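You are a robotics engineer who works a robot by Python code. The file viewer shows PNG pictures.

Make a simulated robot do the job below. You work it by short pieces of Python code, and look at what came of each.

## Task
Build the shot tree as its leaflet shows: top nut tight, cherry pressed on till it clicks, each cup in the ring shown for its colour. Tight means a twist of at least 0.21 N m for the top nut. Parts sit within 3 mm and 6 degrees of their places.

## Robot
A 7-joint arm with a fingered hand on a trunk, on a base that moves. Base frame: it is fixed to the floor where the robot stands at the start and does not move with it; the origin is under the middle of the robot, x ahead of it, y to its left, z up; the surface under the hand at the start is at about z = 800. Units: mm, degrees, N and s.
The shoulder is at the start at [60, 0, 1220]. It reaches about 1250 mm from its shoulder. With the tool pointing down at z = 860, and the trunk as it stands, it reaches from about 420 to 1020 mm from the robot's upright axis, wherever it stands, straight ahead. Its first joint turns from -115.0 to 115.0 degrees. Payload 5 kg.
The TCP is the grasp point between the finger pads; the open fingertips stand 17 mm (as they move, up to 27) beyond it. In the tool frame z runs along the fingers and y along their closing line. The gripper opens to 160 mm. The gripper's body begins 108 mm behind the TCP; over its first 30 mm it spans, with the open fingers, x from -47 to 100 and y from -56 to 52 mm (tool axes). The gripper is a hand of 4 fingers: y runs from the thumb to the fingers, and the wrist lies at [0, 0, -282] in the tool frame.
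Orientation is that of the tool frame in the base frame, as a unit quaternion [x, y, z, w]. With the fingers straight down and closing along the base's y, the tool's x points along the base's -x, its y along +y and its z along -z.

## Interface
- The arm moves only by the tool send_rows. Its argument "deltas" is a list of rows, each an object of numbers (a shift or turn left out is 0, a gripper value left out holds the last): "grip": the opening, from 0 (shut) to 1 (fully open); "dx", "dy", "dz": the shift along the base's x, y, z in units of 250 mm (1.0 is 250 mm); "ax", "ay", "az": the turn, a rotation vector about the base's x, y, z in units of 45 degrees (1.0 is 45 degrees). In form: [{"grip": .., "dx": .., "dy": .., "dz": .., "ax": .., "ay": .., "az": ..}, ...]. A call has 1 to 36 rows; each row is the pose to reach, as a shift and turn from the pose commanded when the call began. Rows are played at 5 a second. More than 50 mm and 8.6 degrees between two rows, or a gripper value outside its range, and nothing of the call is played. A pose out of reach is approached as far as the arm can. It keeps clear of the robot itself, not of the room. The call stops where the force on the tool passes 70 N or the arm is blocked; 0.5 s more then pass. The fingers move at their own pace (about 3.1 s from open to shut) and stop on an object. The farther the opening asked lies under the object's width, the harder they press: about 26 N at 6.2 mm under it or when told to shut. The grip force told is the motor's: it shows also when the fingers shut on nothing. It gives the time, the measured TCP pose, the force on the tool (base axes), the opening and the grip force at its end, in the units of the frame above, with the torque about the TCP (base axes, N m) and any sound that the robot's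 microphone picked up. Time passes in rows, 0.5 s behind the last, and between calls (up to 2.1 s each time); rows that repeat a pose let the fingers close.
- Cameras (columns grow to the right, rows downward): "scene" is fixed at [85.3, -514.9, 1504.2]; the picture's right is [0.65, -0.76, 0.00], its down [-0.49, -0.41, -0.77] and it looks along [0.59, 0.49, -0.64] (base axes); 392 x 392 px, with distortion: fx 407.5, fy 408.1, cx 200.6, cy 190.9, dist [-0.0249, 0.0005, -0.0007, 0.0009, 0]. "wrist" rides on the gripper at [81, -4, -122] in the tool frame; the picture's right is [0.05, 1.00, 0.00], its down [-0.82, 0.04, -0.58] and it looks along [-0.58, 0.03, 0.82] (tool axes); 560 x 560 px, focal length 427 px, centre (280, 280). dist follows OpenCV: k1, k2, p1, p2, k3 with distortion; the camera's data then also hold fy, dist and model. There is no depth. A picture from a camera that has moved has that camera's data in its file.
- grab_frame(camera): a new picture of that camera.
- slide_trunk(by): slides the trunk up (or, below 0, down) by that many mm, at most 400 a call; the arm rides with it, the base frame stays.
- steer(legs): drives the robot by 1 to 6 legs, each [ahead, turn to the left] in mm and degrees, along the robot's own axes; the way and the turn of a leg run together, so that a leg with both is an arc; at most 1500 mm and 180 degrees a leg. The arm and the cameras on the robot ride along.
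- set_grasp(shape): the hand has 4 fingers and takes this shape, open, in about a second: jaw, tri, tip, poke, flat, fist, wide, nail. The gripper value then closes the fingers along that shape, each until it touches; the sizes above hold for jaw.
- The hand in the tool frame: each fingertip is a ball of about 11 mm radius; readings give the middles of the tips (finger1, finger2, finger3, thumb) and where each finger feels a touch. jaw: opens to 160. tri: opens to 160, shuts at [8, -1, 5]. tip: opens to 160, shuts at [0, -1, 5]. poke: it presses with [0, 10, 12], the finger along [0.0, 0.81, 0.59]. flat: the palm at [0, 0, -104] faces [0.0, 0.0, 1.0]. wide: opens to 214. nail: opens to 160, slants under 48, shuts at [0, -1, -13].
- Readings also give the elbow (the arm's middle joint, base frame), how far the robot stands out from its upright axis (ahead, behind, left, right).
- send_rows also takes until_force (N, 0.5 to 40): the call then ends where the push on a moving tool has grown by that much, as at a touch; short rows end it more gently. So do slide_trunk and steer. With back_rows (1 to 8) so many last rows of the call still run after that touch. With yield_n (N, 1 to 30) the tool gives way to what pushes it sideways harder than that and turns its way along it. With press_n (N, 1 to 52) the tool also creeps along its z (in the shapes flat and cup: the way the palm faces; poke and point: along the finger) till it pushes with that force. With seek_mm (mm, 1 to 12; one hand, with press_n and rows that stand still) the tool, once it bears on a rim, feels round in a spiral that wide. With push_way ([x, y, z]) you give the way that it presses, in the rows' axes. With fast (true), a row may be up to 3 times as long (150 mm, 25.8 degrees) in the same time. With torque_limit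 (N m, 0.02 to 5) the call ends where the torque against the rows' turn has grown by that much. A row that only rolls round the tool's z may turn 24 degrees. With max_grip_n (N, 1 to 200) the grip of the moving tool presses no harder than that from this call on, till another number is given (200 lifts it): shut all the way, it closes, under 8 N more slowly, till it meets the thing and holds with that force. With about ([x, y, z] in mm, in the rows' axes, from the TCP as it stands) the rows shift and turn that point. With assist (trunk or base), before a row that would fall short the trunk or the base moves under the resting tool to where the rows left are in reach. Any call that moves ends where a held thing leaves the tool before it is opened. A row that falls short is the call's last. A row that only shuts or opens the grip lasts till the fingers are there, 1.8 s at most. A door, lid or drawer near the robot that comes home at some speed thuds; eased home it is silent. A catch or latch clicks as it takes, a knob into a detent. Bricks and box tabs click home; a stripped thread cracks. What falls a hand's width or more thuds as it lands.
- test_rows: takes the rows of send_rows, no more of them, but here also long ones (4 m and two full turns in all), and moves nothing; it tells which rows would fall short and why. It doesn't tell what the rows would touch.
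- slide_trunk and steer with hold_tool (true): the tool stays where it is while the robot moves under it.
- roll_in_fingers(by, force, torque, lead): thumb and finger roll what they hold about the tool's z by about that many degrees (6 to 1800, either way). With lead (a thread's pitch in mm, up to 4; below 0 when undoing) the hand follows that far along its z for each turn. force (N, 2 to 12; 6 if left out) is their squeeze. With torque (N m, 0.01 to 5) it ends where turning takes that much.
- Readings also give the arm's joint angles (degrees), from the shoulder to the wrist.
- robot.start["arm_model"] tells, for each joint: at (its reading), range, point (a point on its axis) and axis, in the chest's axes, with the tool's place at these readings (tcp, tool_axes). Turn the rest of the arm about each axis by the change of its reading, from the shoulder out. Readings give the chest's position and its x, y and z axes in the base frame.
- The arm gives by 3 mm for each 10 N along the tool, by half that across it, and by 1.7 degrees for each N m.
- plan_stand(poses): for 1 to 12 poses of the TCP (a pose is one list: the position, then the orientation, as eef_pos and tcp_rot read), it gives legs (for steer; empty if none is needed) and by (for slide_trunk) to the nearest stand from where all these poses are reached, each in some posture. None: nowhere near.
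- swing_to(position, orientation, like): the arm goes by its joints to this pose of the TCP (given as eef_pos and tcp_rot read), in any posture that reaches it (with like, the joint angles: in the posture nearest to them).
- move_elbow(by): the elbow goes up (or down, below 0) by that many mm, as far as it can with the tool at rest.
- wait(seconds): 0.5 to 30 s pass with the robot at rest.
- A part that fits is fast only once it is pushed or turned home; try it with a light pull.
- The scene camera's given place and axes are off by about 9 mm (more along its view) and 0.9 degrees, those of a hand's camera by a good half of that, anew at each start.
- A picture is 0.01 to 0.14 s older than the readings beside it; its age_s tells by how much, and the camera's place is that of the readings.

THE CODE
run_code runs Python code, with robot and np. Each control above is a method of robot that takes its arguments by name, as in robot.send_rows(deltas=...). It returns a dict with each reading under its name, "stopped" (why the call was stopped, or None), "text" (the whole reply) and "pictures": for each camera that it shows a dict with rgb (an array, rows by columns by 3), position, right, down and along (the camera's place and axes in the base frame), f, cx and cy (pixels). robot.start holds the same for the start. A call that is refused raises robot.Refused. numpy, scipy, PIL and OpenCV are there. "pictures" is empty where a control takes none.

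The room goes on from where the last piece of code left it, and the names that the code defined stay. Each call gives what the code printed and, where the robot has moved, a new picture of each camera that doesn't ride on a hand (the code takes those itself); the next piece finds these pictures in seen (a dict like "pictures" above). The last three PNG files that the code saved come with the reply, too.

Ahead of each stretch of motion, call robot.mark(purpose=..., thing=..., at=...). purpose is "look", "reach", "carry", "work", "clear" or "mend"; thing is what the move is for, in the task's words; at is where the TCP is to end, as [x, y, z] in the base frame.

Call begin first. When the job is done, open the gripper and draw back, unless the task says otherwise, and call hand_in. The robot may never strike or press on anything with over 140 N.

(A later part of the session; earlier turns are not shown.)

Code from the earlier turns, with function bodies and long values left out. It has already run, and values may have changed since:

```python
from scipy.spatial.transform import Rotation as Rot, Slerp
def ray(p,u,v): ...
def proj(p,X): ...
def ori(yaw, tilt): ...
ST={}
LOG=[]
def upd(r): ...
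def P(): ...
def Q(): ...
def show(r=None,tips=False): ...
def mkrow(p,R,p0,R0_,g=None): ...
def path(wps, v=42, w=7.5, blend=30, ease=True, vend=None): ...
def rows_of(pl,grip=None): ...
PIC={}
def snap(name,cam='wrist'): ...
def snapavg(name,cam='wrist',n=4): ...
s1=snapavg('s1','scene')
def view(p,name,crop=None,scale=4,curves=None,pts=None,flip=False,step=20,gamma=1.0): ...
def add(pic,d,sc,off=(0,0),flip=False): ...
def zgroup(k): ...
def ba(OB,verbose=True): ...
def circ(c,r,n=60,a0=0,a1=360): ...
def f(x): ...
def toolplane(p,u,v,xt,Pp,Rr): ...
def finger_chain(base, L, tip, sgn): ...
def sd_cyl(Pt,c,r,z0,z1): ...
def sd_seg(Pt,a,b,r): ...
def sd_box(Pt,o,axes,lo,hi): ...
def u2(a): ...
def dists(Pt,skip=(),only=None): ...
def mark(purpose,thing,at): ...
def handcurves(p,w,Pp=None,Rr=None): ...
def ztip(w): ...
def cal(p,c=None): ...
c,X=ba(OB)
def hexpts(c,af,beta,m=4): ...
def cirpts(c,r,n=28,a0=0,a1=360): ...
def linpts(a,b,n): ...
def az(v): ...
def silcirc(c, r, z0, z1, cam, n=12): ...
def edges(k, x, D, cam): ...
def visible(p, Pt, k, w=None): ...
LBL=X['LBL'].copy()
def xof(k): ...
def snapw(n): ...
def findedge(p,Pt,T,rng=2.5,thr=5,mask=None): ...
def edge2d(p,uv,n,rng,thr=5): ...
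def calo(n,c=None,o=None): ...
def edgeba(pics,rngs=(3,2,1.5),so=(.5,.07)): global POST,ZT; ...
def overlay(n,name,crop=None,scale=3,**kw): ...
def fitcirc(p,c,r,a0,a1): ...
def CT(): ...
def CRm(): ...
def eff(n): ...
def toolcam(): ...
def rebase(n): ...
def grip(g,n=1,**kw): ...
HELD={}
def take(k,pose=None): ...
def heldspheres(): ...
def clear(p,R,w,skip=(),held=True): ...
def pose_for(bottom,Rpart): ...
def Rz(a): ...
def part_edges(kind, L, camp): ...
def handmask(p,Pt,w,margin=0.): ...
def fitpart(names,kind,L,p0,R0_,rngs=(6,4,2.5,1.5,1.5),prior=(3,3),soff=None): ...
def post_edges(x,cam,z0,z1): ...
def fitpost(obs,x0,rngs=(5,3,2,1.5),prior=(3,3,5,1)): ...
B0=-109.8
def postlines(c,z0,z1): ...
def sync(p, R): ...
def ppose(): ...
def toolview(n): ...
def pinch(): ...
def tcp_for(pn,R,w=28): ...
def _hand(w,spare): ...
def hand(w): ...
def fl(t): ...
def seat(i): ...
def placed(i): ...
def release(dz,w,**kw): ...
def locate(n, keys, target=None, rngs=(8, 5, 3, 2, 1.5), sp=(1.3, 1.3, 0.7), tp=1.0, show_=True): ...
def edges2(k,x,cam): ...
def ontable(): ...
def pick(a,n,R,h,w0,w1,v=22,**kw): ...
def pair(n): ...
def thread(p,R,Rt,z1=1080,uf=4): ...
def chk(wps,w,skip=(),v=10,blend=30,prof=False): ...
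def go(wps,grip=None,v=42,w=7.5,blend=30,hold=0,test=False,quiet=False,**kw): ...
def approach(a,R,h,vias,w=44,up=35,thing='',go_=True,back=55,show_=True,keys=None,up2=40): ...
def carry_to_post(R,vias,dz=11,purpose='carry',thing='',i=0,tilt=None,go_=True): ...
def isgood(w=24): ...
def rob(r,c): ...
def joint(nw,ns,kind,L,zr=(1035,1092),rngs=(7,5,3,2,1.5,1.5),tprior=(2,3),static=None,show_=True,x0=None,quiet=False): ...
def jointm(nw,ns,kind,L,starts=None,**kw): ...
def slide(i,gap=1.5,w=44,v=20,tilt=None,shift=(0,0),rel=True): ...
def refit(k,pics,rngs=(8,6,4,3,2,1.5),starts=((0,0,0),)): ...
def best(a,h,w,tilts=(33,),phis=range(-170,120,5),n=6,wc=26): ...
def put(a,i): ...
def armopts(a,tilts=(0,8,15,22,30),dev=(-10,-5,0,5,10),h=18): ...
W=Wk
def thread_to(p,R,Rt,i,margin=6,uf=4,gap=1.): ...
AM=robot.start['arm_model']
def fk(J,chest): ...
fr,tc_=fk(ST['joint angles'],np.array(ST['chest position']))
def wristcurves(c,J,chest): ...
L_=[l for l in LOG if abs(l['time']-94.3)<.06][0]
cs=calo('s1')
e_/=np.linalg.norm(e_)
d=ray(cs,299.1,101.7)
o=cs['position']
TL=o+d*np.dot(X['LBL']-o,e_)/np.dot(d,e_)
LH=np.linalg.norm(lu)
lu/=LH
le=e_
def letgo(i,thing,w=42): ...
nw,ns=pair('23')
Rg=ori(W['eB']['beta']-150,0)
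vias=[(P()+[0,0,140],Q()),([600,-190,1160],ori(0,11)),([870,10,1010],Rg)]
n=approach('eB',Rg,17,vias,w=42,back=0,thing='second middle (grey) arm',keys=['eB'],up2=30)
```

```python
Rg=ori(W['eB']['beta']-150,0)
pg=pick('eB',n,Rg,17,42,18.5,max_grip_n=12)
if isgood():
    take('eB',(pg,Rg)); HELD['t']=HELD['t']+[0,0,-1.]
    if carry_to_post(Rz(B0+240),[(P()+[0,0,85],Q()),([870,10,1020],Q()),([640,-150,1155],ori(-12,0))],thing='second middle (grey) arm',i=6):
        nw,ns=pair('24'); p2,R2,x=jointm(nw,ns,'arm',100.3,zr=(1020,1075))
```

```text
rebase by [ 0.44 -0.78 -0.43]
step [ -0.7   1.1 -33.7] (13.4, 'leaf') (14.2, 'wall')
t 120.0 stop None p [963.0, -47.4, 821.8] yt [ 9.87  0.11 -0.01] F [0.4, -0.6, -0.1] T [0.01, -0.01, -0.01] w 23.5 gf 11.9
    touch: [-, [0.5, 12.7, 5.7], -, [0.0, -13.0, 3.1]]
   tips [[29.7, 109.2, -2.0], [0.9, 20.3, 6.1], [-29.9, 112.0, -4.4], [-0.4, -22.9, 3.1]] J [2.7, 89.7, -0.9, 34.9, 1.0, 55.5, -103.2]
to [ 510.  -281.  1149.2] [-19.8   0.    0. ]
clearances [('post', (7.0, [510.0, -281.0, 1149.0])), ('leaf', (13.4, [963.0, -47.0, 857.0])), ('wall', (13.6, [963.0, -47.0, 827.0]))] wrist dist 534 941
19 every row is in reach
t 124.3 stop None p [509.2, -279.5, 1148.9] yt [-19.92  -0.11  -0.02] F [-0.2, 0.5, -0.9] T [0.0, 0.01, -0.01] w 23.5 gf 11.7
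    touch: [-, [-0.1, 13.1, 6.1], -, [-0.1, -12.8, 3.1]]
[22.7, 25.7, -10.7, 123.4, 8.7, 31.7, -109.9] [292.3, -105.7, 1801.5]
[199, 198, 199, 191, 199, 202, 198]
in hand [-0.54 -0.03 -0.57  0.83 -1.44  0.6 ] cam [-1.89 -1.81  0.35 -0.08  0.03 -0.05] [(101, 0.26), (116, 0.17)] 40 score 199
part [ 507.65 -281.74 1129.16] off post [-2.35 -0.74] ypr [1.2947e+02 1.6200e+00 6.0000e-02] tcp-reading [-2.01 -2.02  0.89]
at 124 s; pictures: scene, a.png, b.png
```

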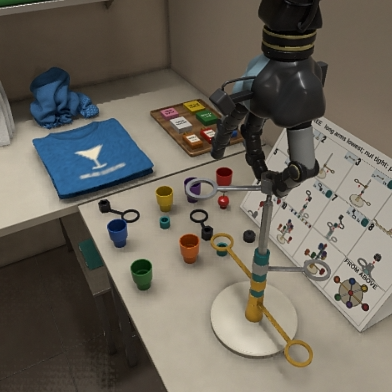

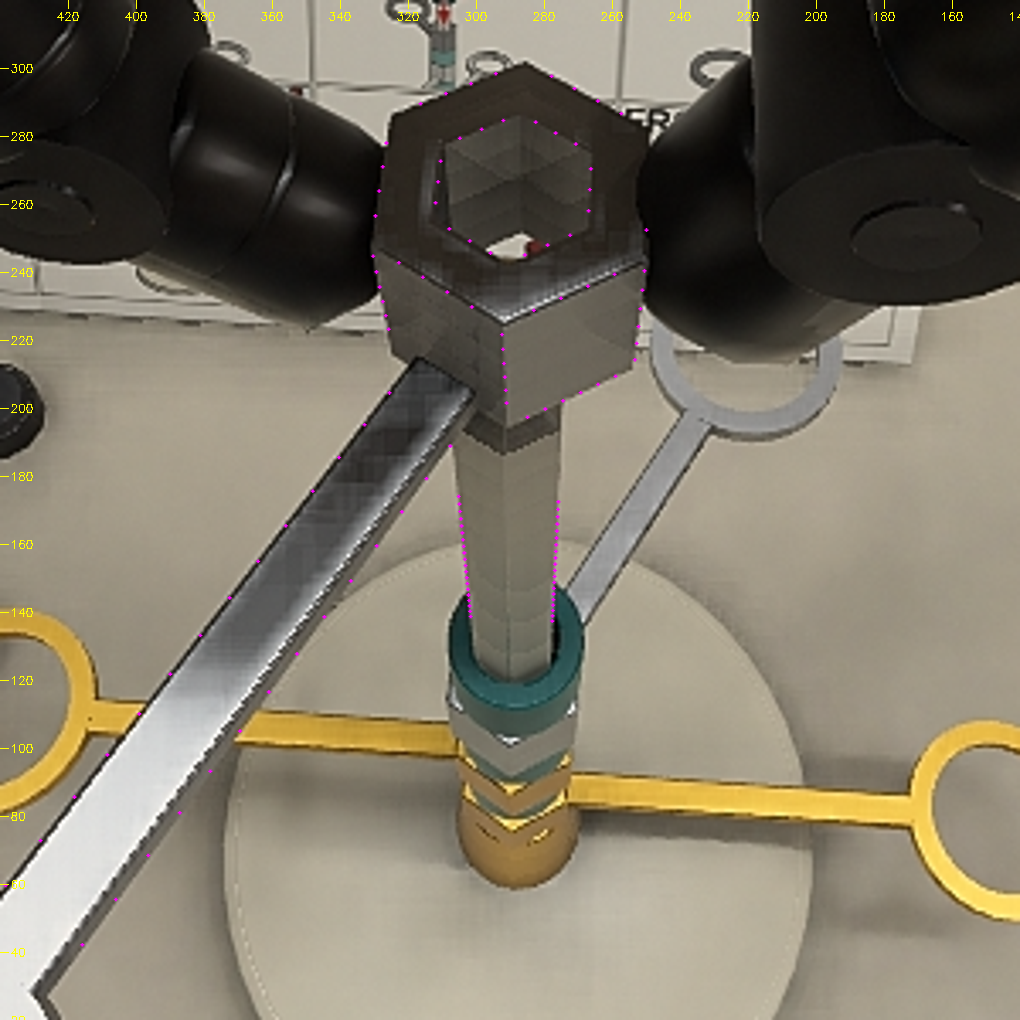

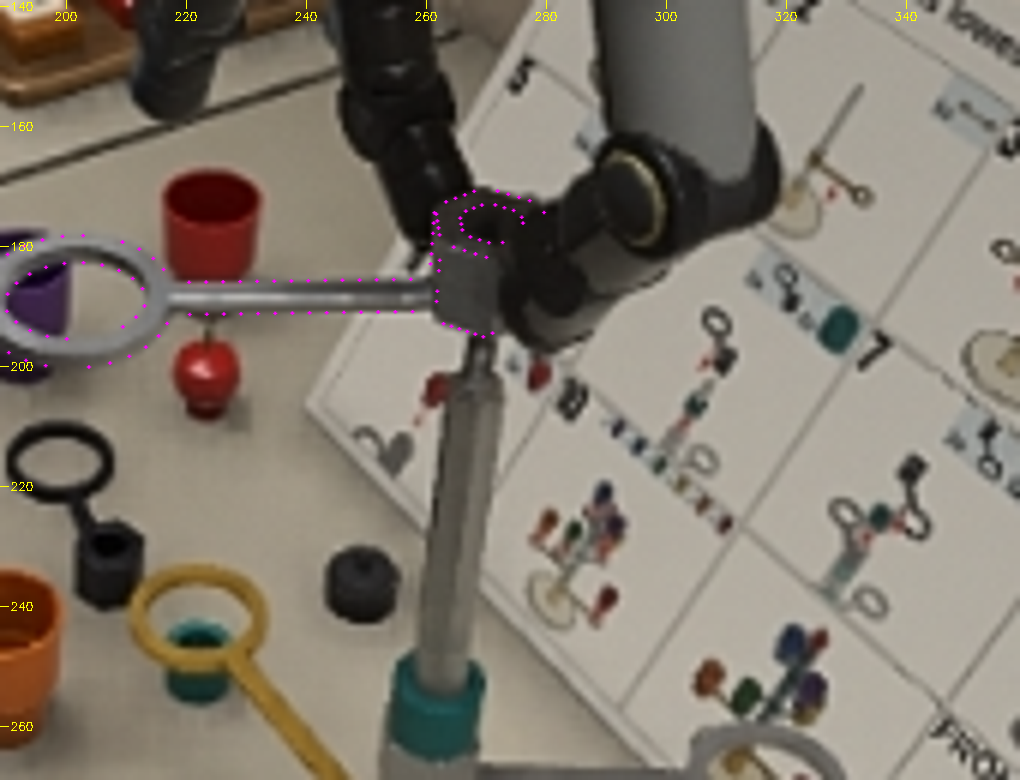

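```python
ok=thread_to(p2,R2,Rz(B0+240),6,margin=5)
if ok: letgo(6,'second middle (grey) arm')
nw,ns=pair('25'); view(PIC[nw],'b.png',None,2,flip=True)
Rg=ori(20,0)
if ok:
    vias=[(P()+[0,0,135],Q()),([540,-150,1150],ori(-8,0)),([585,30,950],Rg)]
    n=approach('S2',Rg,16,vias,w=42,back=0,thing='fourth spacer',keys=['S2','kA'],go_=False,up2=30)
```

```text
down to 998.2039667730749 seat 992.0
13 every row is in reach
t 130.0 stop None p [511.7, -279.5, 1018.3] yt [-19.35  -1.1    0.98] F [-1.1, 0.0, 0.5] T [-0.04, 0.0, -0.01] w 23.5 gf 11.8
    touch: [-, [-0.1, 12.8, 5.4], -, [0.4, -12.1, 4.2]]
part [ 510.  -281.3  998.5] [27.1, 40.1, -5.9, 122.0, 13.3, 20.0, -114.9] [371.8, -165.7, 1724.4]
t 131.6 stop None p [511.8, -279.6, 1018.1] yt [-19.35  -1.1    0.98] F [-0.2, -0.1, 0.4] T [0.0, -0.01, 0.01] w 41.4 gf 0.1
    mean force: [-0.26, -0.06, 0.04]
grasp [588.2  40.4 821.3] (21.9, 'kB') (12.8, 'kB')
clearances [('eB', (3.8, [512.0, -280.0, 1023.0])), ('post', (11.0, [512.0, -280.0, 1043.0])), ('yellow', (24.1, [588.0, 40.0, 860.0])), ('orange', (99.9, [581.0, 13.0, 969.0]))] wrist dist 502 578
17 every row is in reach
at 132 s; pictures: scene, b.png
```

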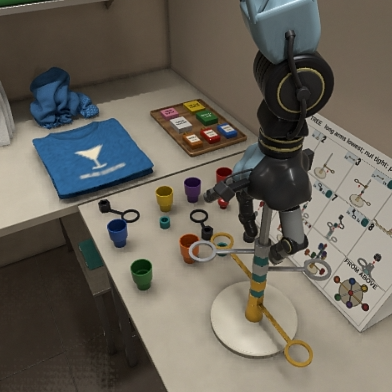

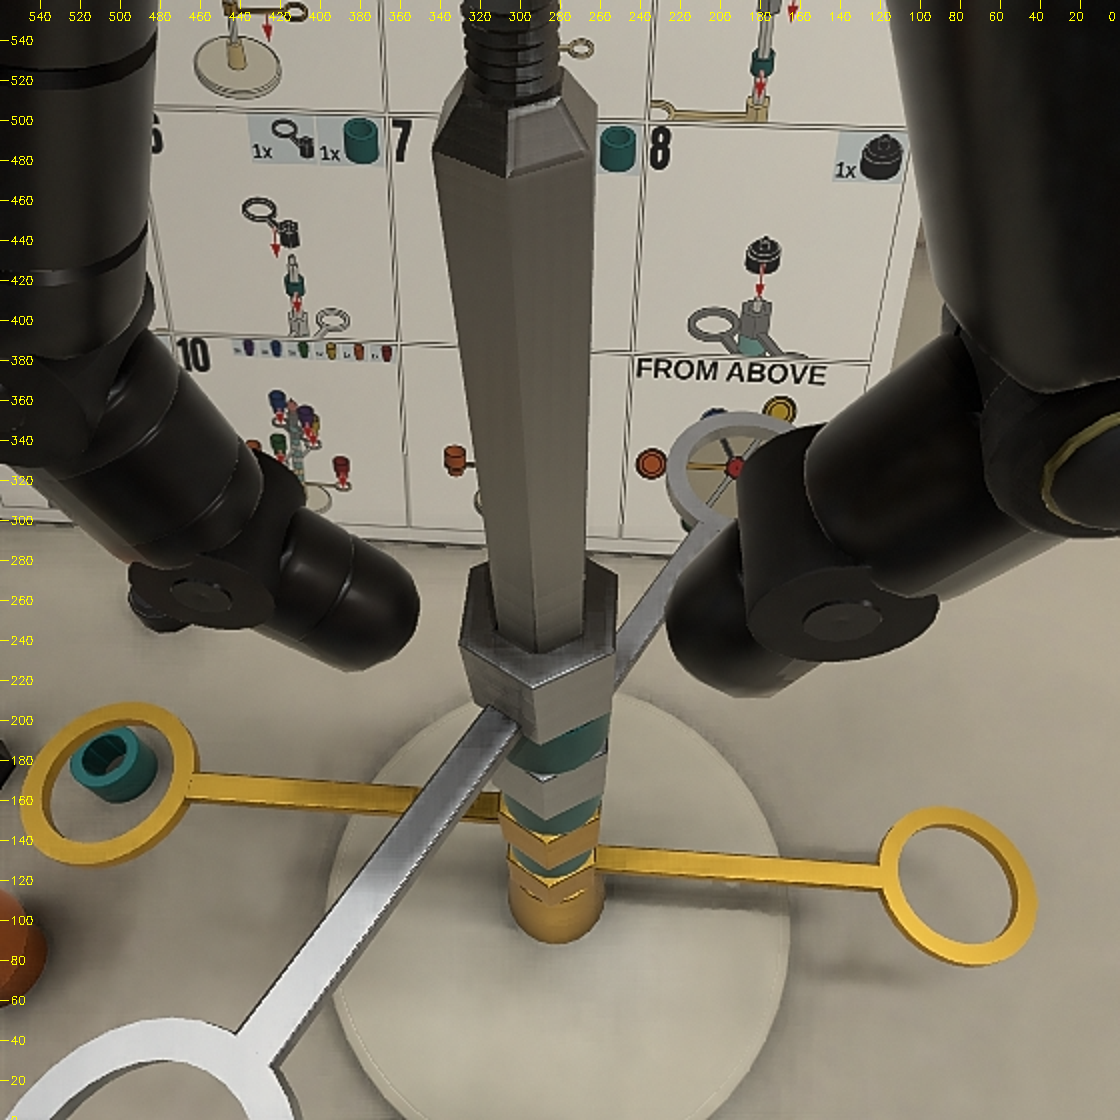

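```python
n=approach('S2',Rg,16,vias,w=42,back=0,thing='fourth spacer',keys=['S2','kA'],up2=30)
```

```text
grasp [588.2  40.4 821.3] (21.9, 'kB') (12.8, 'kB')
clearances [('eB', (3.8, [512.0, -280.0, 1023.0])), ('post', (11.0, [512.0, -280.0, 1043.0])), ('yellow', (24.1, [588.0, 40.0, 860.0])), ('orange', (99.9, [581.0, 13.0, 969.0]))] wrist dist 502 578
17 every row is in reach
t 135.5 stop None p [588.8, 40.2, 856.7] yt [20.28 -0.15 -0.21] F [-0.3, 0.2, 0.3] T [0.0, -0.01, 0.02] w 41.3 gf 0.2
[-4.6, 58.4, -0.1, 116.7, -1.9, 4.9, -103.8] [507.3, 36.6, 1593.2]
cam [ 0.04 -0.19 -1.55  0.01 -0.01 -0.  ] target [-0.11  0.02 -0.  ] {'S2': (99, 0.13), 'kA': (67, 0.14)}
at 135 s; pictures: scene, a.png
```

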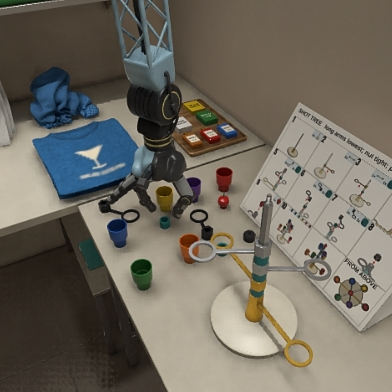

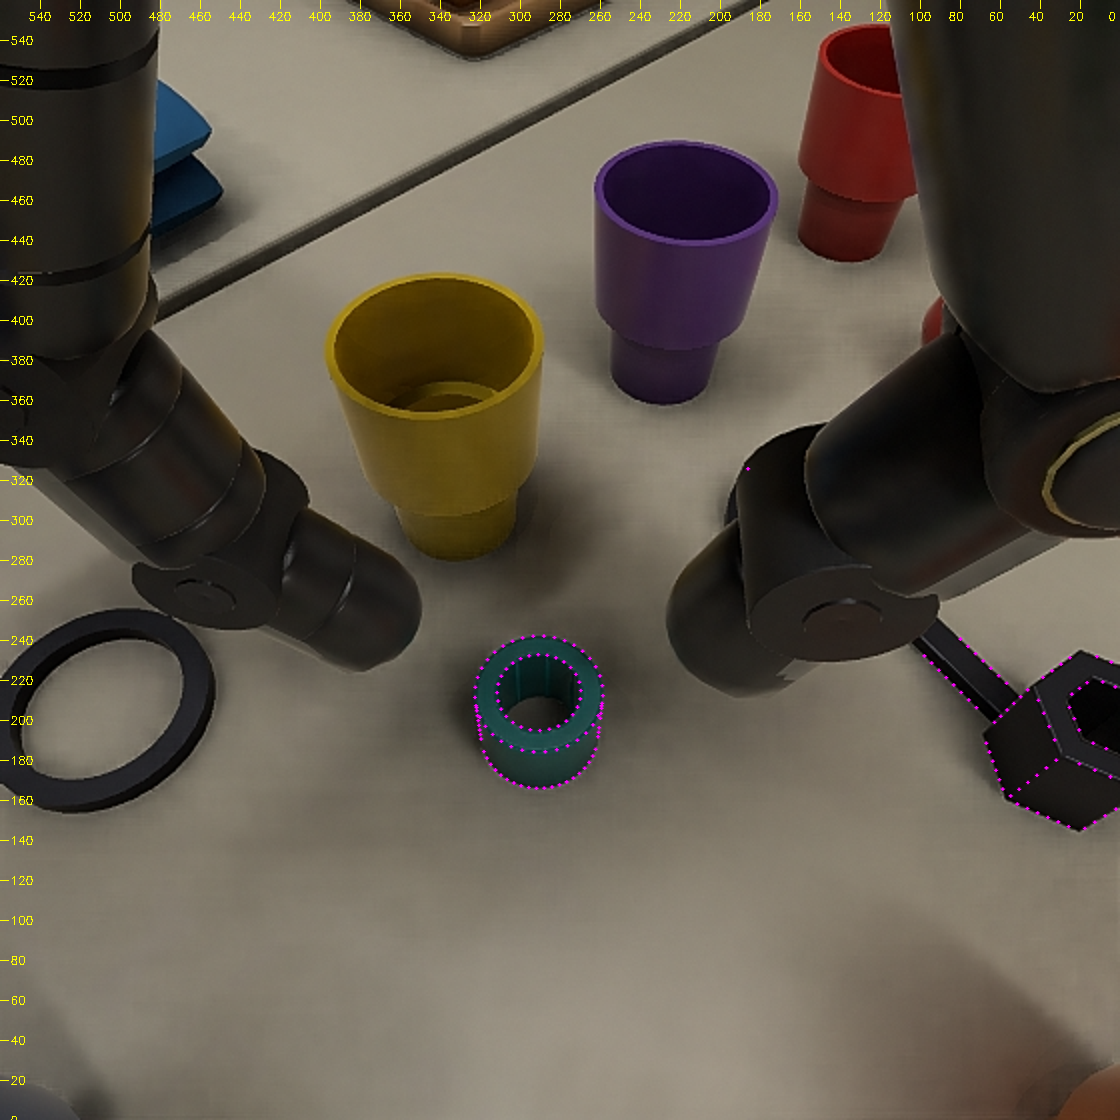

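```python
pg=pick('S2',n,Rg,16,42,18.5,max_grip_n=10)
if isgood():
    take('S2',(pg,Rg)); HELD['t']=HELD['t']+[0,0,-1.]
    if carry_to_post(Rz(20),[(P()+[0,0,110],Q()),([550,-130,1125],Q())],thing='fourth spacer',i=7):
        nw,ns=pair('26'); p2,R2,x=jointm(nw,ns,'sp',0,starts=[(0,0,0),(2,0,0),(-2,0,0)],zr=(1035,1080))
```

```text
rebase by [-1.   -1.16 -0.8 ]
step [  0.3   1.4 -34.6] (22.0, 'kB') (12.9, 'kB')
t 137.8 stop None p [590.0, 42.5, 823.0] yt [19.81 -0.3   0.28] F [0.1, 0.2, 0.4] T [0.03, -0.03, 0.0] w 21.3 gf 10.2
    touch: [-, [1.2, 11.8, 6.0], -, [-2.0, -12.8, 3.6]]
   tips [[29.7, 109.9, -2.3], [-0.2, 20.1, 5.7], [-30.3, 109.6, -2.5], [-0.1, -23.4, 4.5]] J [-4.1, 62.4, 0.4, 114.3, -2.3, 3.7, -103.2]
to [ 510.  -281.  1148.2] [20.  0.  0.]
clearances [('post', (7.0, [510.0, -281.0, 1148.0])), ('kB', (19.3, [590.0, 42.0, 828.0])), ('yellow', (20.8, [590.0, 42.0, 838.0])), ('orange', (104.4, [581.0, 6.0, 974.0]))] wrist dist 509 593
15 every row is in reach
t 141.3 stop None p [508.9, -281.0, 1148.7] yt [19.92  0.25  0.07] F [-0.3, 0.3, 0.1] T [0.0, -0.05, -0.01] w 21.4 gf 9.9
    touch: [-, [1.4, 12.5, 6.3], -, [-2.8, -13.2, 4.2]]
[34.0, 25.5, 2.2, 123.4, -1.6, 31.0, -140.5] [272.6, -140.0, 1802.4]
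[162, 162, 162]
in hand [-0.53  0.24  1.68  0.42 -0.51 -0.01] cam [-0.04 -1.9  -0.67 -0.01  0.04 -0.02] [(85, 0.2), (72, 0.19)] 40 score 162
part [ 509.06 -283.4  1125.71] off post [-0.94 -2.4 ] ypr [19.8  -0.58 -0.32] tcp-reading [-0.27 -2.85 -1.11]
at 141 s; pictures: scene, a.png, b.png
```

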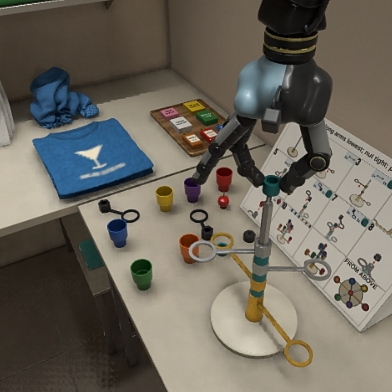

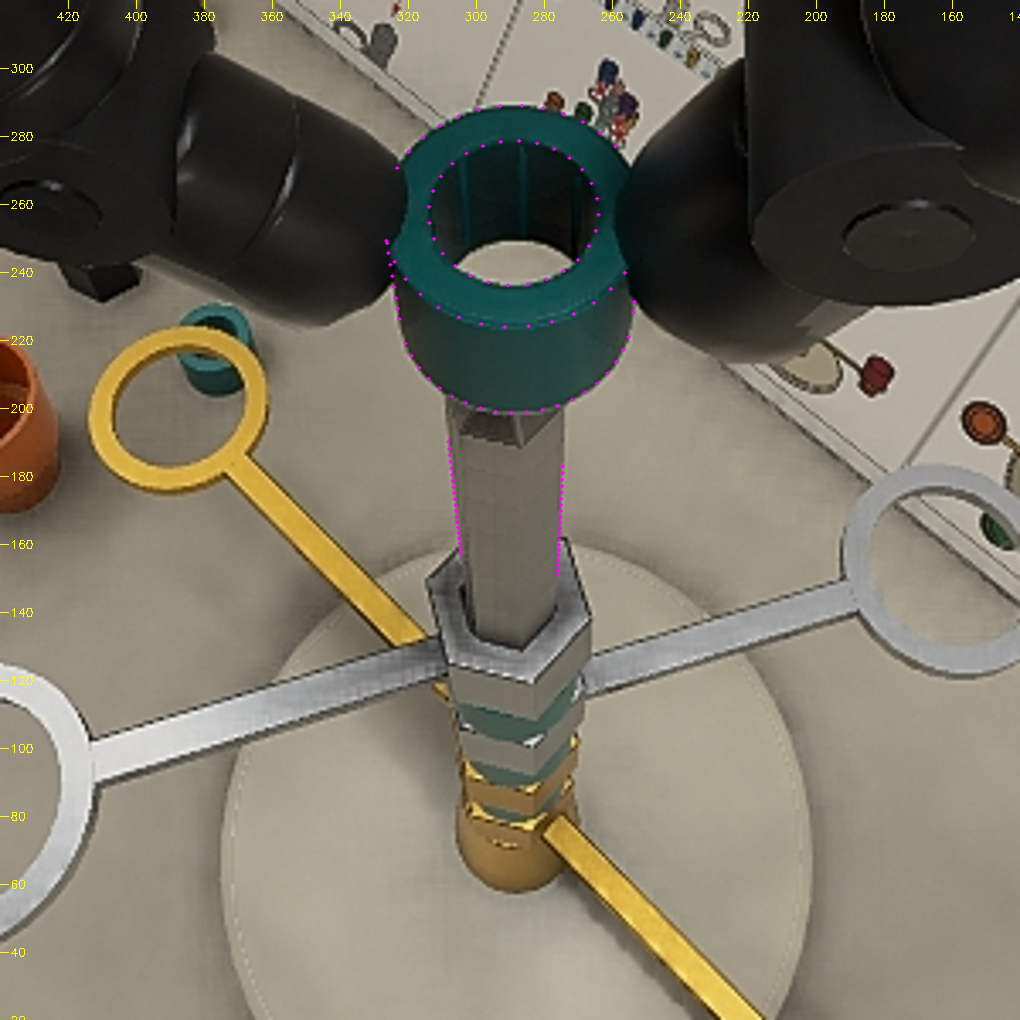

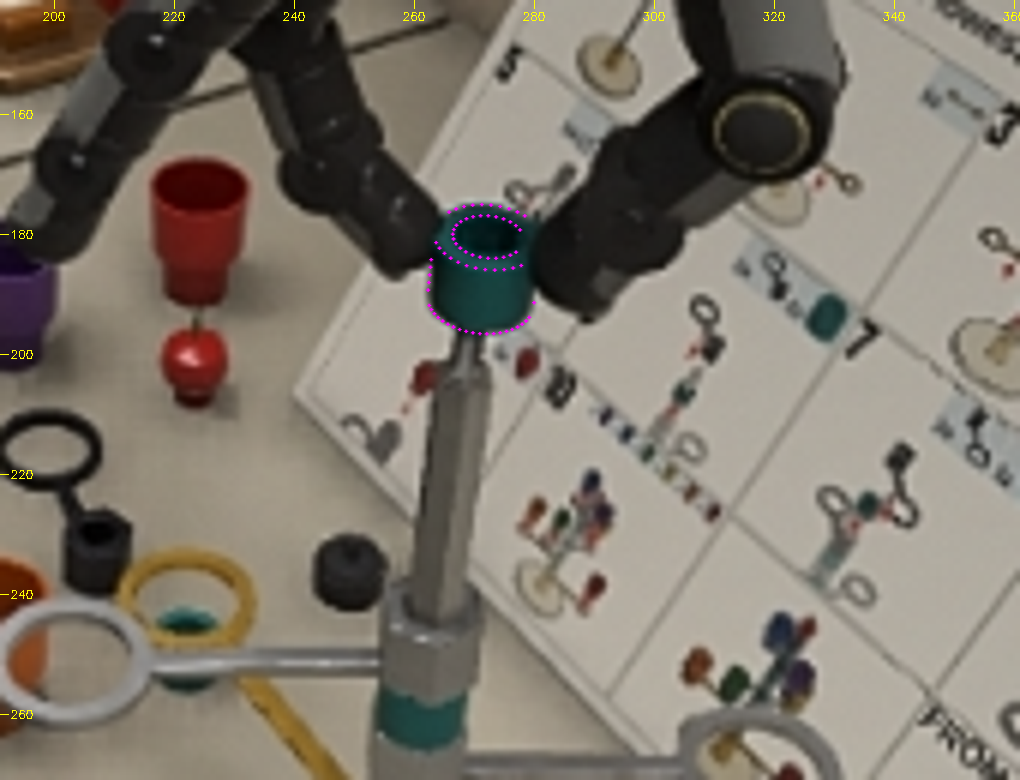

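```python
ok=thread_to(p2,R2,Rz(20),7,gap=1.5)
if ok:
    letgo(7,'fourth spacer')
    nw,ns=pair('27'); view(PIC[nw],'b.png',(100,40,480,400),2,flip=True)
    for ph in(26,28,30,32,34): R=ori(ph,0); p=tcp_for(W['kA']['p']+[0,0,17],R); print(ph,clear(p,R,42,('kA',)),clear(p,R,26,('kA',)))
    Rg=ori(30,0)
    vias=[(P()+[0,0,115],Q()),([560,-180,1130],ori(23,0)),([622,-62,990],Rg)]
    n=approach('kA',Rg,17,vias,w=42,back=0,thing='first short (black) arm',keys=['kA','S3'],go_=False,up2=30)
```

```text
down to 1017.5 seat 1016.0
11 every row is in reach
t 146.1 stop None p [510.9, -279.4, 1038.7] yt [20.39 -0.52  0.33] F [-0.4, 0.4, 0.2] T [0.03, -0.01, -0.02] w 20.5 gf 9.2
    touch: [-, [0.8, 12.4, 6.8], -, [-1.6, -12.0, 4.3]]
part [ 510.8 -281.8 1015.7] [32.4, 37.3, 0.9, 123.1, -2.5, 20.1, -139.7] [346.2, -179.8, 1743.2]
t 147.8 stop None p [510.9, -279.3, 1039.0] yt [20.39 -0.52  0.33] F [0.5, 0.0, -0.8] T [-0.02, -0.01, -0.03] w 42.6 gf 0.1
    mean force: [0.06, -0.12, 0.07]
26 (9.2, 'yellow') (12.4, 'yellow')
28 (13.1, 'yellow') (15.6, 'yellow')
30 (16.9, 'yellow') (18.6, 'S3')
32 (19.2, 'S3') (19.8, 'S3')
34 (20.5, 'S3') (20.9, 'S3')
grasp [626.3 -64.8 822.3] (16.9, 'yellow') (18.6, 'S3')
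clearances [('S2', (6.7, [511.0, -279.0, 1044.0])), ('post', (11.7, [511.0, -279.0, 1064.0])), ('yellow', (18.8, [626.0, -65.0, 857.0])), ('orange', (55.1, [625.0, -64.0, 908.0]))] wrist dist 532 615
15 every row is in reach
at 148 s; pictures: scene, b.png
```

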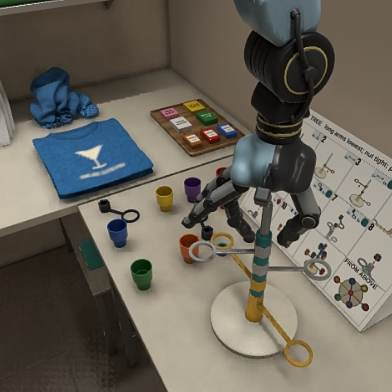

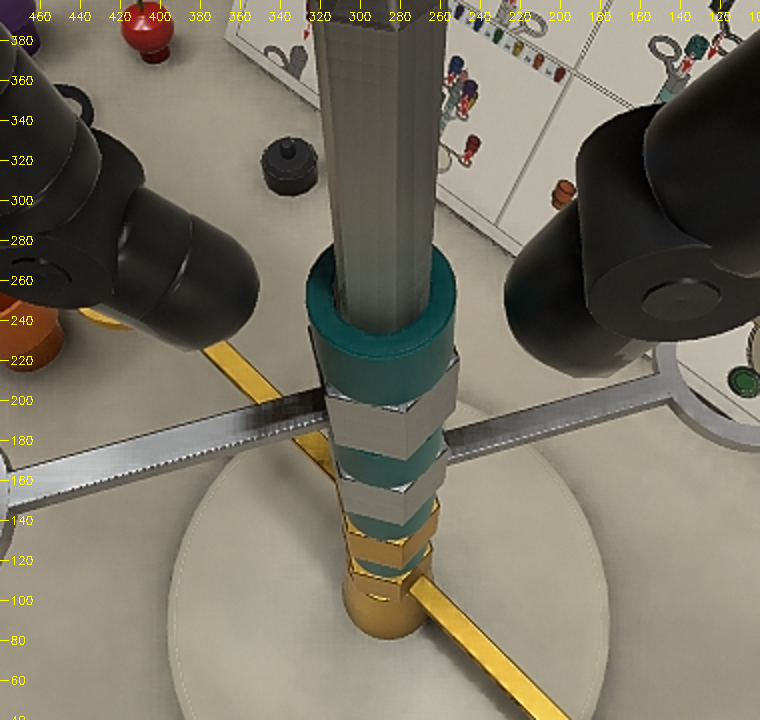

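```python
Rg=ori(29,0)
n=approach('kA',Rg,17,vias,w=42,back=0,thing='first short (black) arm',keys=['kA','S3'],up2=30)
```

```text
grasp [626.3 -64.8 822.3] (15.0, 'yellow') (17.3, 'yellow')
clearances [('S2', (6.7, [511.0, -279.0, 1044.0])), ('post', (11.7, [511.0, -279.0, 1064.0])), ('yellow', (16.8, [626.0, -65.0, 857.0])), ('orange', (61.3, [625.0, -64.0, 918.0]))] wrist dist 532 615
15 every row is in reach
t 151.3 stop None p [625.9, -64.6, 858.5] yt [ 2.896e+01  2.000e-02 -3.600e-01] F [-0.4, 0.0, -0.1] T [0.02, 0.02, 0.04] w 42.6 gf 0.1
[7.3, 59.2, 1.0, 111.5, -6.9, 9.1, -119.0] [507.6, -57.0, 1586.3]
cam [ 0.49 -0.73 -2.    0.03 -0.06 -0.01] target [-0.24 -0.06 -0.22] {'kA': (132, 0.18), 'S3': (100, 0.19)}
at 151 s; pictures: scene, a.png
```

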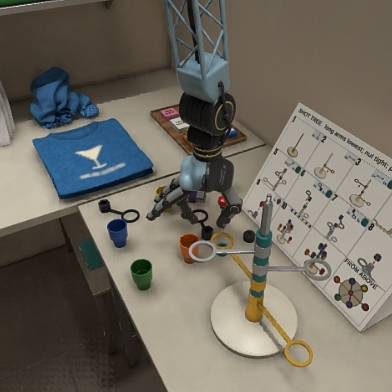

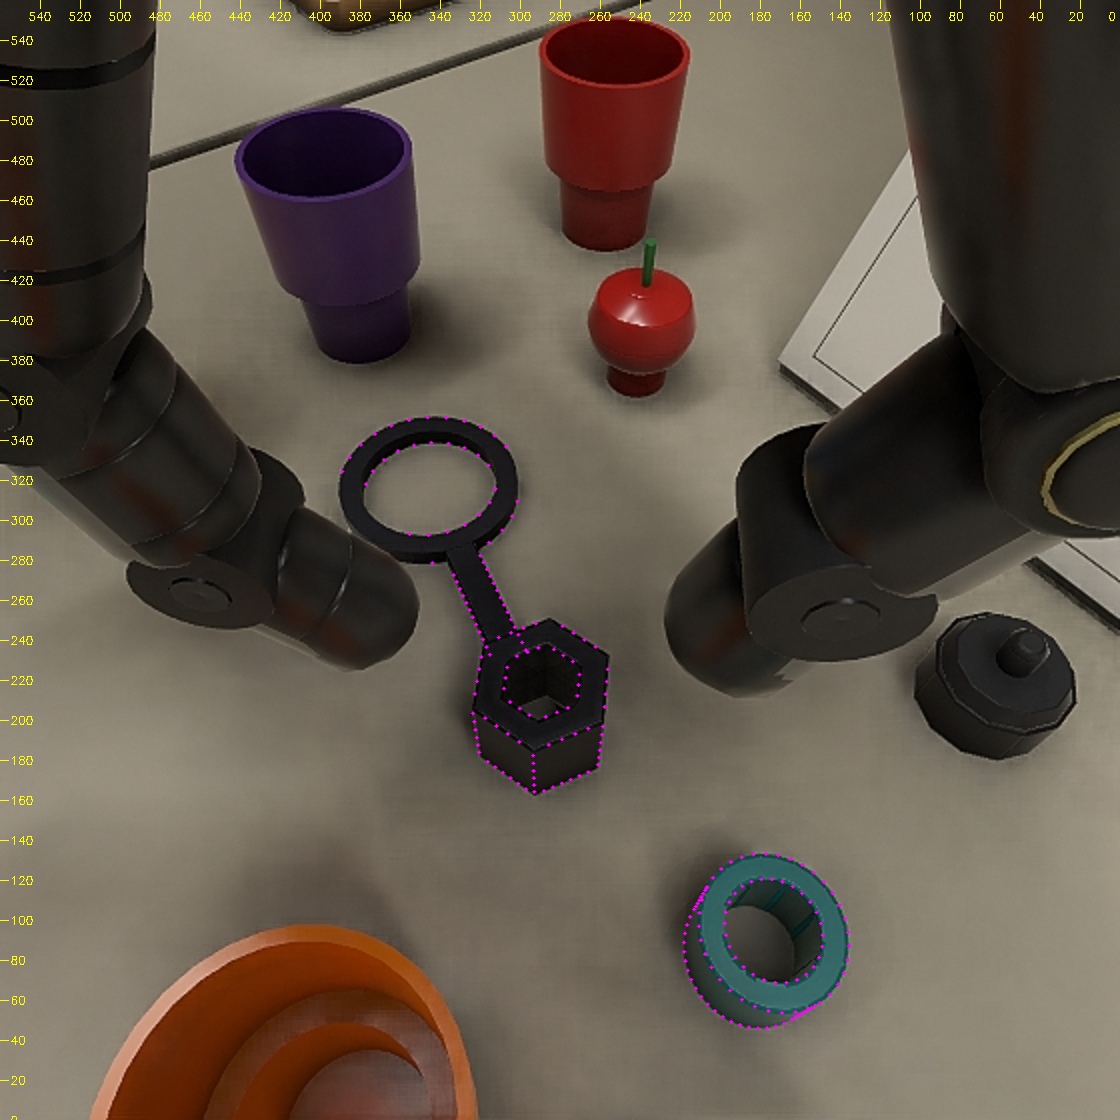

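```python
pg=pick('kA',n,Rg,17,42,18.5,max_grip_n=12)
if isgood():
    take('kA',(pg,Rg)); HELD['t']=HELD['t']+[0,0,-1.]
    if carry_to_post(Rz(B0+120),[(P()+[0,0,160],Q()),([580,-150,1135],ori(0,0))],thing='first short (black) arm',i=8):
        nw,ns=pair('28'); p2,R2,x=jointm(nw,ns,'arm',75.25,zr=(1050,1080))
```

```text
rebase by [-1.11 -1.65 -1.28]
step [  1.3   1.4 -34.9] (15.2, 'yellow') (17.5, 'yellow')
t 153.9 stop None p [626.3, -64.6, 823.2] yt [28.96 -0.08  0.14] F [-0.1, -0.3, -0.2] T [0.0, 0.04, 0.04] w 25.3 gf 11.8
    touch: [-, [-0.1, 12.2, 5.5], -, [-0.8, -13.9, 2.7]]
   tips [[29.9, 110.0, -2.8], [0.0, 19.6, 4.6], [-30.0, 108.8, -3.3], [0.0, -24.1, 4.0]] J [7.6, 63.4, 1.3, 108.9, -7.5, 8.0, -118.6]
to [ 510.  -281.  1149.2] [-16.93   0.     0.  ]
clearances [('post', (7.0, [510.0, -281.0, 1149.0])), ('yellow', (17.1, [626.0, -65.0, 828.0])), ('purple', (21.4, [626.0, -65.0, 877.0])), ('gA', (94.3, [625.0, -67.0, 976.0]))] wrist dist 534 627
14 every row is in reach
t 157.2 stop None p [510.1, -280.3, 1149.2] yt [-17.14   0.02  -0.11] F [-0.6, -0.6, -0.5] T [-0.01, 0.03, 0.0] w 25.2 gf 11.8
    touch: [-, [-0.1, 12.2, 4.9], -, [-0.3, -14.2, 3.3]]
[23.5, 25.7, -9.7, 123.2, 7.9, 31.6, -112.0] [291.1, -107.7, 1802.8]
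[206, 206, 206, 206, 206, 206, 156]
in hand [ 0.48 -0.53  0.15  1.52  1.14 -0.77] cam [ 0.26 -2.48  0.21 -0.09 -0.04 -0.02] [(135, 0.21), (86, 0.19)] 40 score 206
part [ 508.54 -282.83 1128.44] off post [-1.46 -1.83] ypr [10.79  1.71 -0.88] tcp-reading [-0.96 -2.14  0.59]
at 157 s; pictures: scene, a.png, b.png
```

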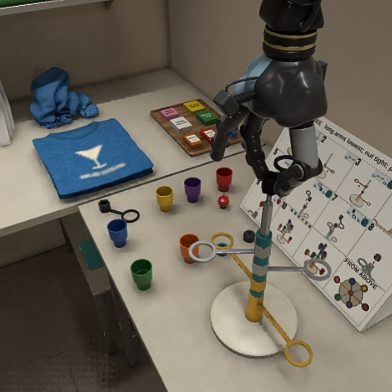

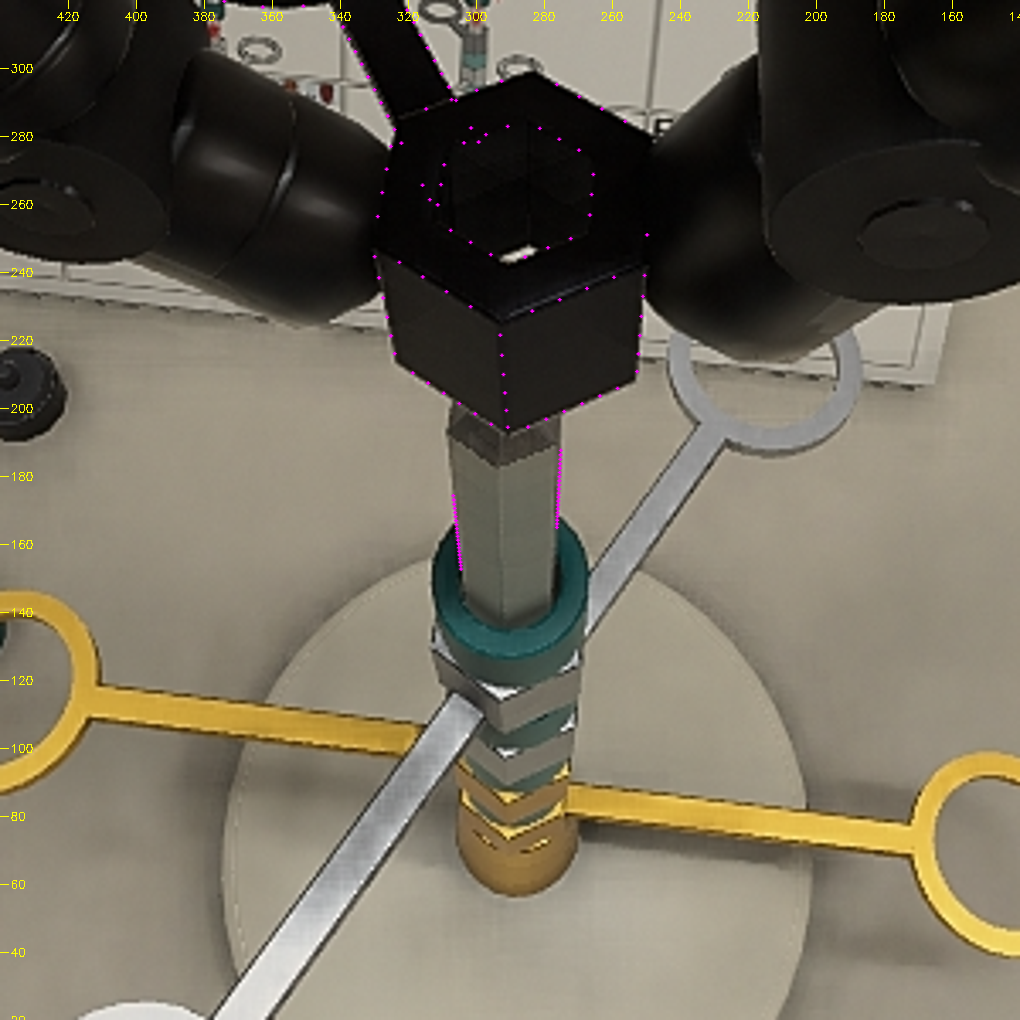

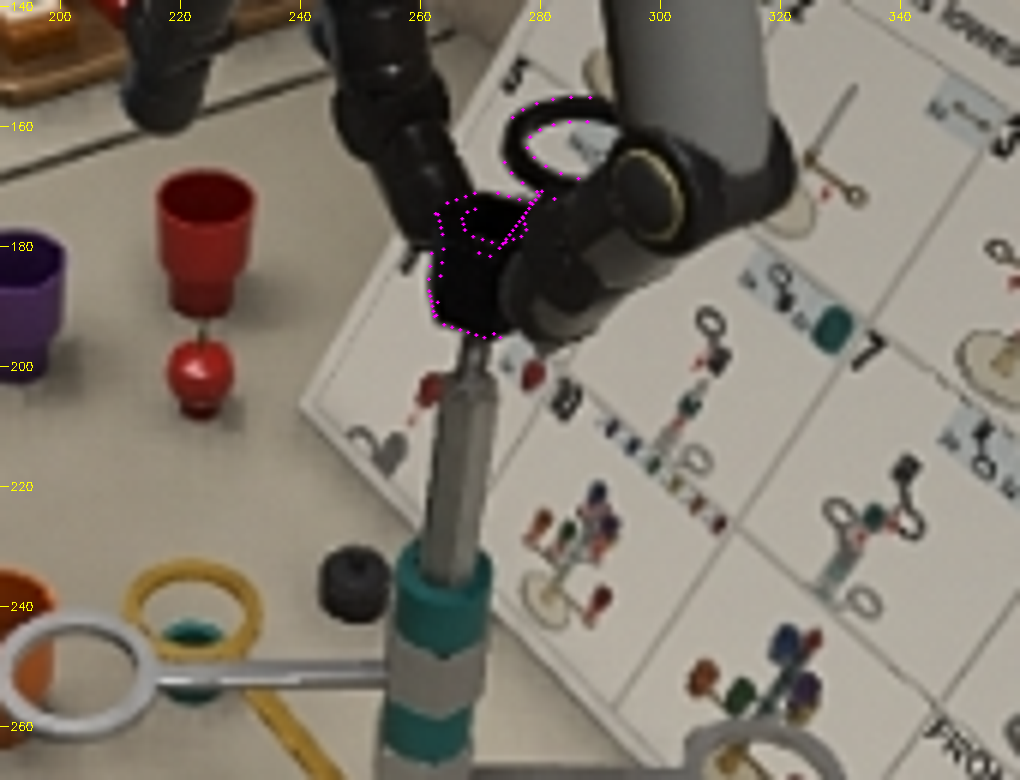

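```python
ok=thread_to(p2,R2,Rz(B0+120),8,gap=1.5)
if ok:
    letgo(8,'first short (black) arm')
    nw,ns=pair('29'); view(PIC[nw],'b.png',None,2,flip=True)
    for ph in(-4,-2,0,2,4): R=ori(ph,0); p=tcp_for(W['S3']['p']+[0,0,16],R); print(ph,clear(p,R,42,('S3',)),clear(p,R,26,('S3',)))
    Rg=ori(1,0)
    vias=[(P()+[0,0,95],Q()),([590,-160,1130],ori(-6,0)),([620,-110,1010],Rg)]
    n=approach('S3',Rg,16,vias,w=42,back=0,thing='fifth spacer',keys=['S3'],go_=False,up2=50)
```

```text
down to 1037.5 seat 1036.0
10 every row is in reach
t 161.3 stop None p [510.5, -278.1, 1059.3] yt [-17.59   0.94   1.42] F [0.4, -0.7, -0.3] T [0.03, 0.04, -0.02] w 24.8 gf 11.8
    touch: [-, [-0.4, 12.2, 5.4], -, [0.3, -14.3, 3.3]]
part [ 509.4 -280.2 1038.5] [28.0, 35.1, -5.3, 124.0, 13.2, 20.9, -117.1] [342.0, -155.2, 1754.6]
t 163.1 stop None p [510.5, -278.0, 1059.5] yt [-17.59   1.04   1.55] F [0.7, -0.5, 0.0] T [-0.01, -0.01, 0.0] w 42.8 gf 0.1
    mean force: [0.16, -0.37, 0.13]
-4 (13.9, 'gA') (13.7, 'gA')
-2 (15.5, 'gA') (15.2, 'gA')
0 (17.1, 'gA') (16.8, 'gA')
2 (18.0, 'gA') (17.4, 'orange')
4 (18.3, 'gA') (15.1, 'orange')
grasp [ 609.  -123.5  821.3] (17.9, 'gA') (17.5, 'gA')
clearances [('kA', (2.4, [510.0, -278.0, 1064.0])), ('post', (9.5, [534.0, -244.0, 1147.0])), ('gA', (20.5, [609.0, -123.0, 896.0]))] wrist dist 526 608
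14 every row is in reach
at 163 s; pictures: scene, b.png
```

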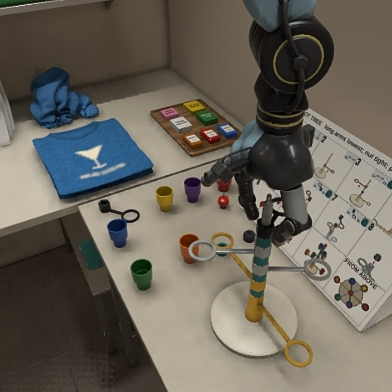

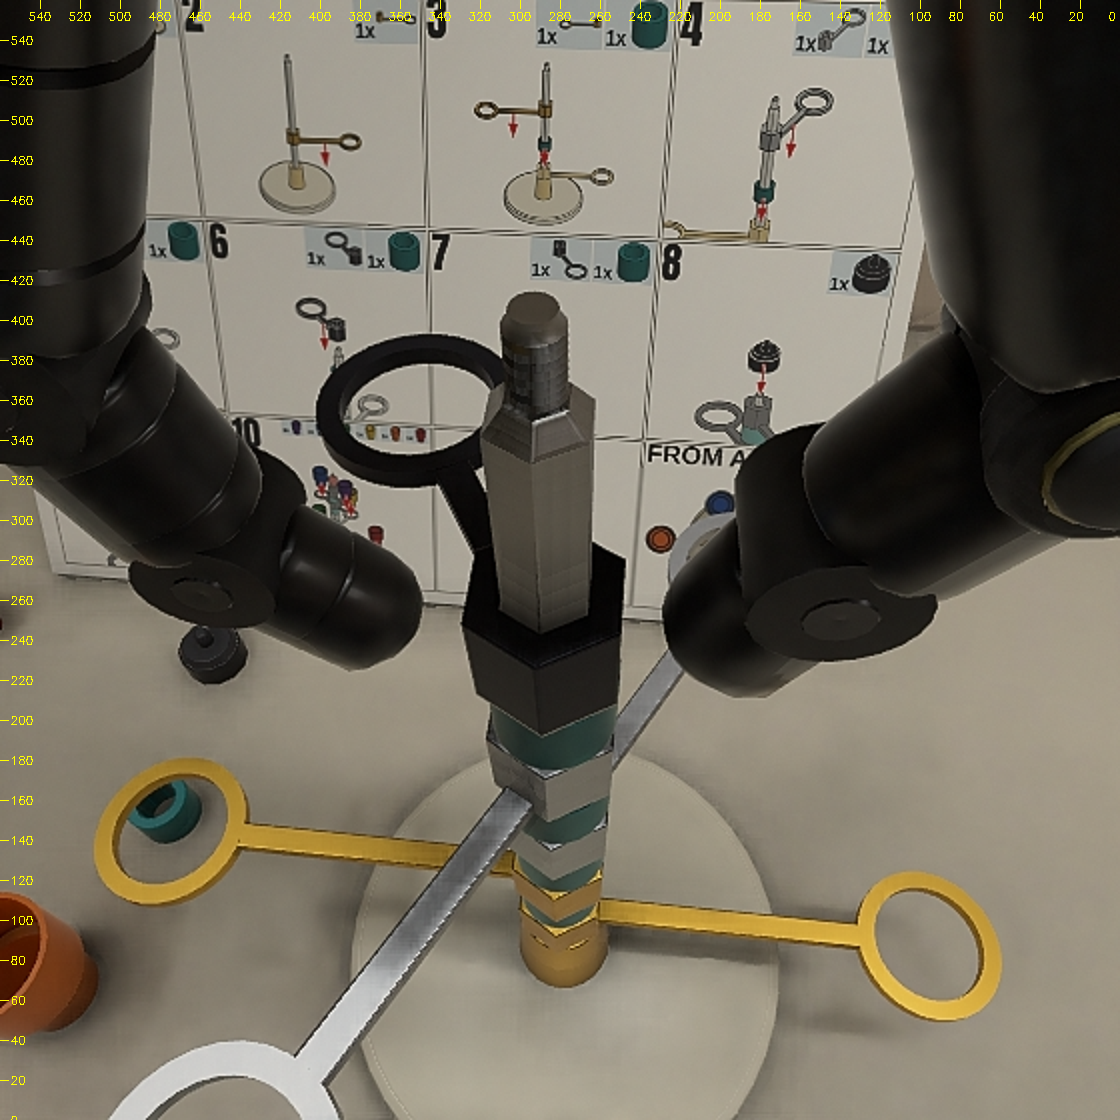

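```python
vias=[(P()+[0,0,105],Q()),([590,-170,1150],ori(-6,0)),([620,-110,1010],Rg)]
n=approach('S3',Rg,16,vias,w=42,back=0,thing='fifth spacer',keys=['S3'],up2=50)
```

```text
grasp [ 609.  -123.5  821.3] (17.9, 'gA') (17.5, 'gA')
clearances [('kA', (2.4, [510.0, -278.0, 1064.0])), ('post', (9.9, [510.0, -278.0, 1084.0])), ('gA', (20.5, [609.0, -123.0, 896.0]))] wrist dist 526 608
15 every row is in reach
t 166.6 stop None p [609.2, -124.2, 856.7] yt [ 1.15  0.11 -0.12] F [0.9, 0.7, -0.1] T [0.0, -0.03, -0.01] w 43.0 gf 0.0
[12.3, 59.5, -0.5, 112.0, 2.9, 8.5, -106.5] [500.1, -95.0, 1588.1]
cam [ 0.17 -0.79 -0.05 -0.03 -0.07 -0.01] target [-0.05  0.18  0.  ] {'S3': (100, 0.14)}
at 167 s; pictures: scene, a.png
```

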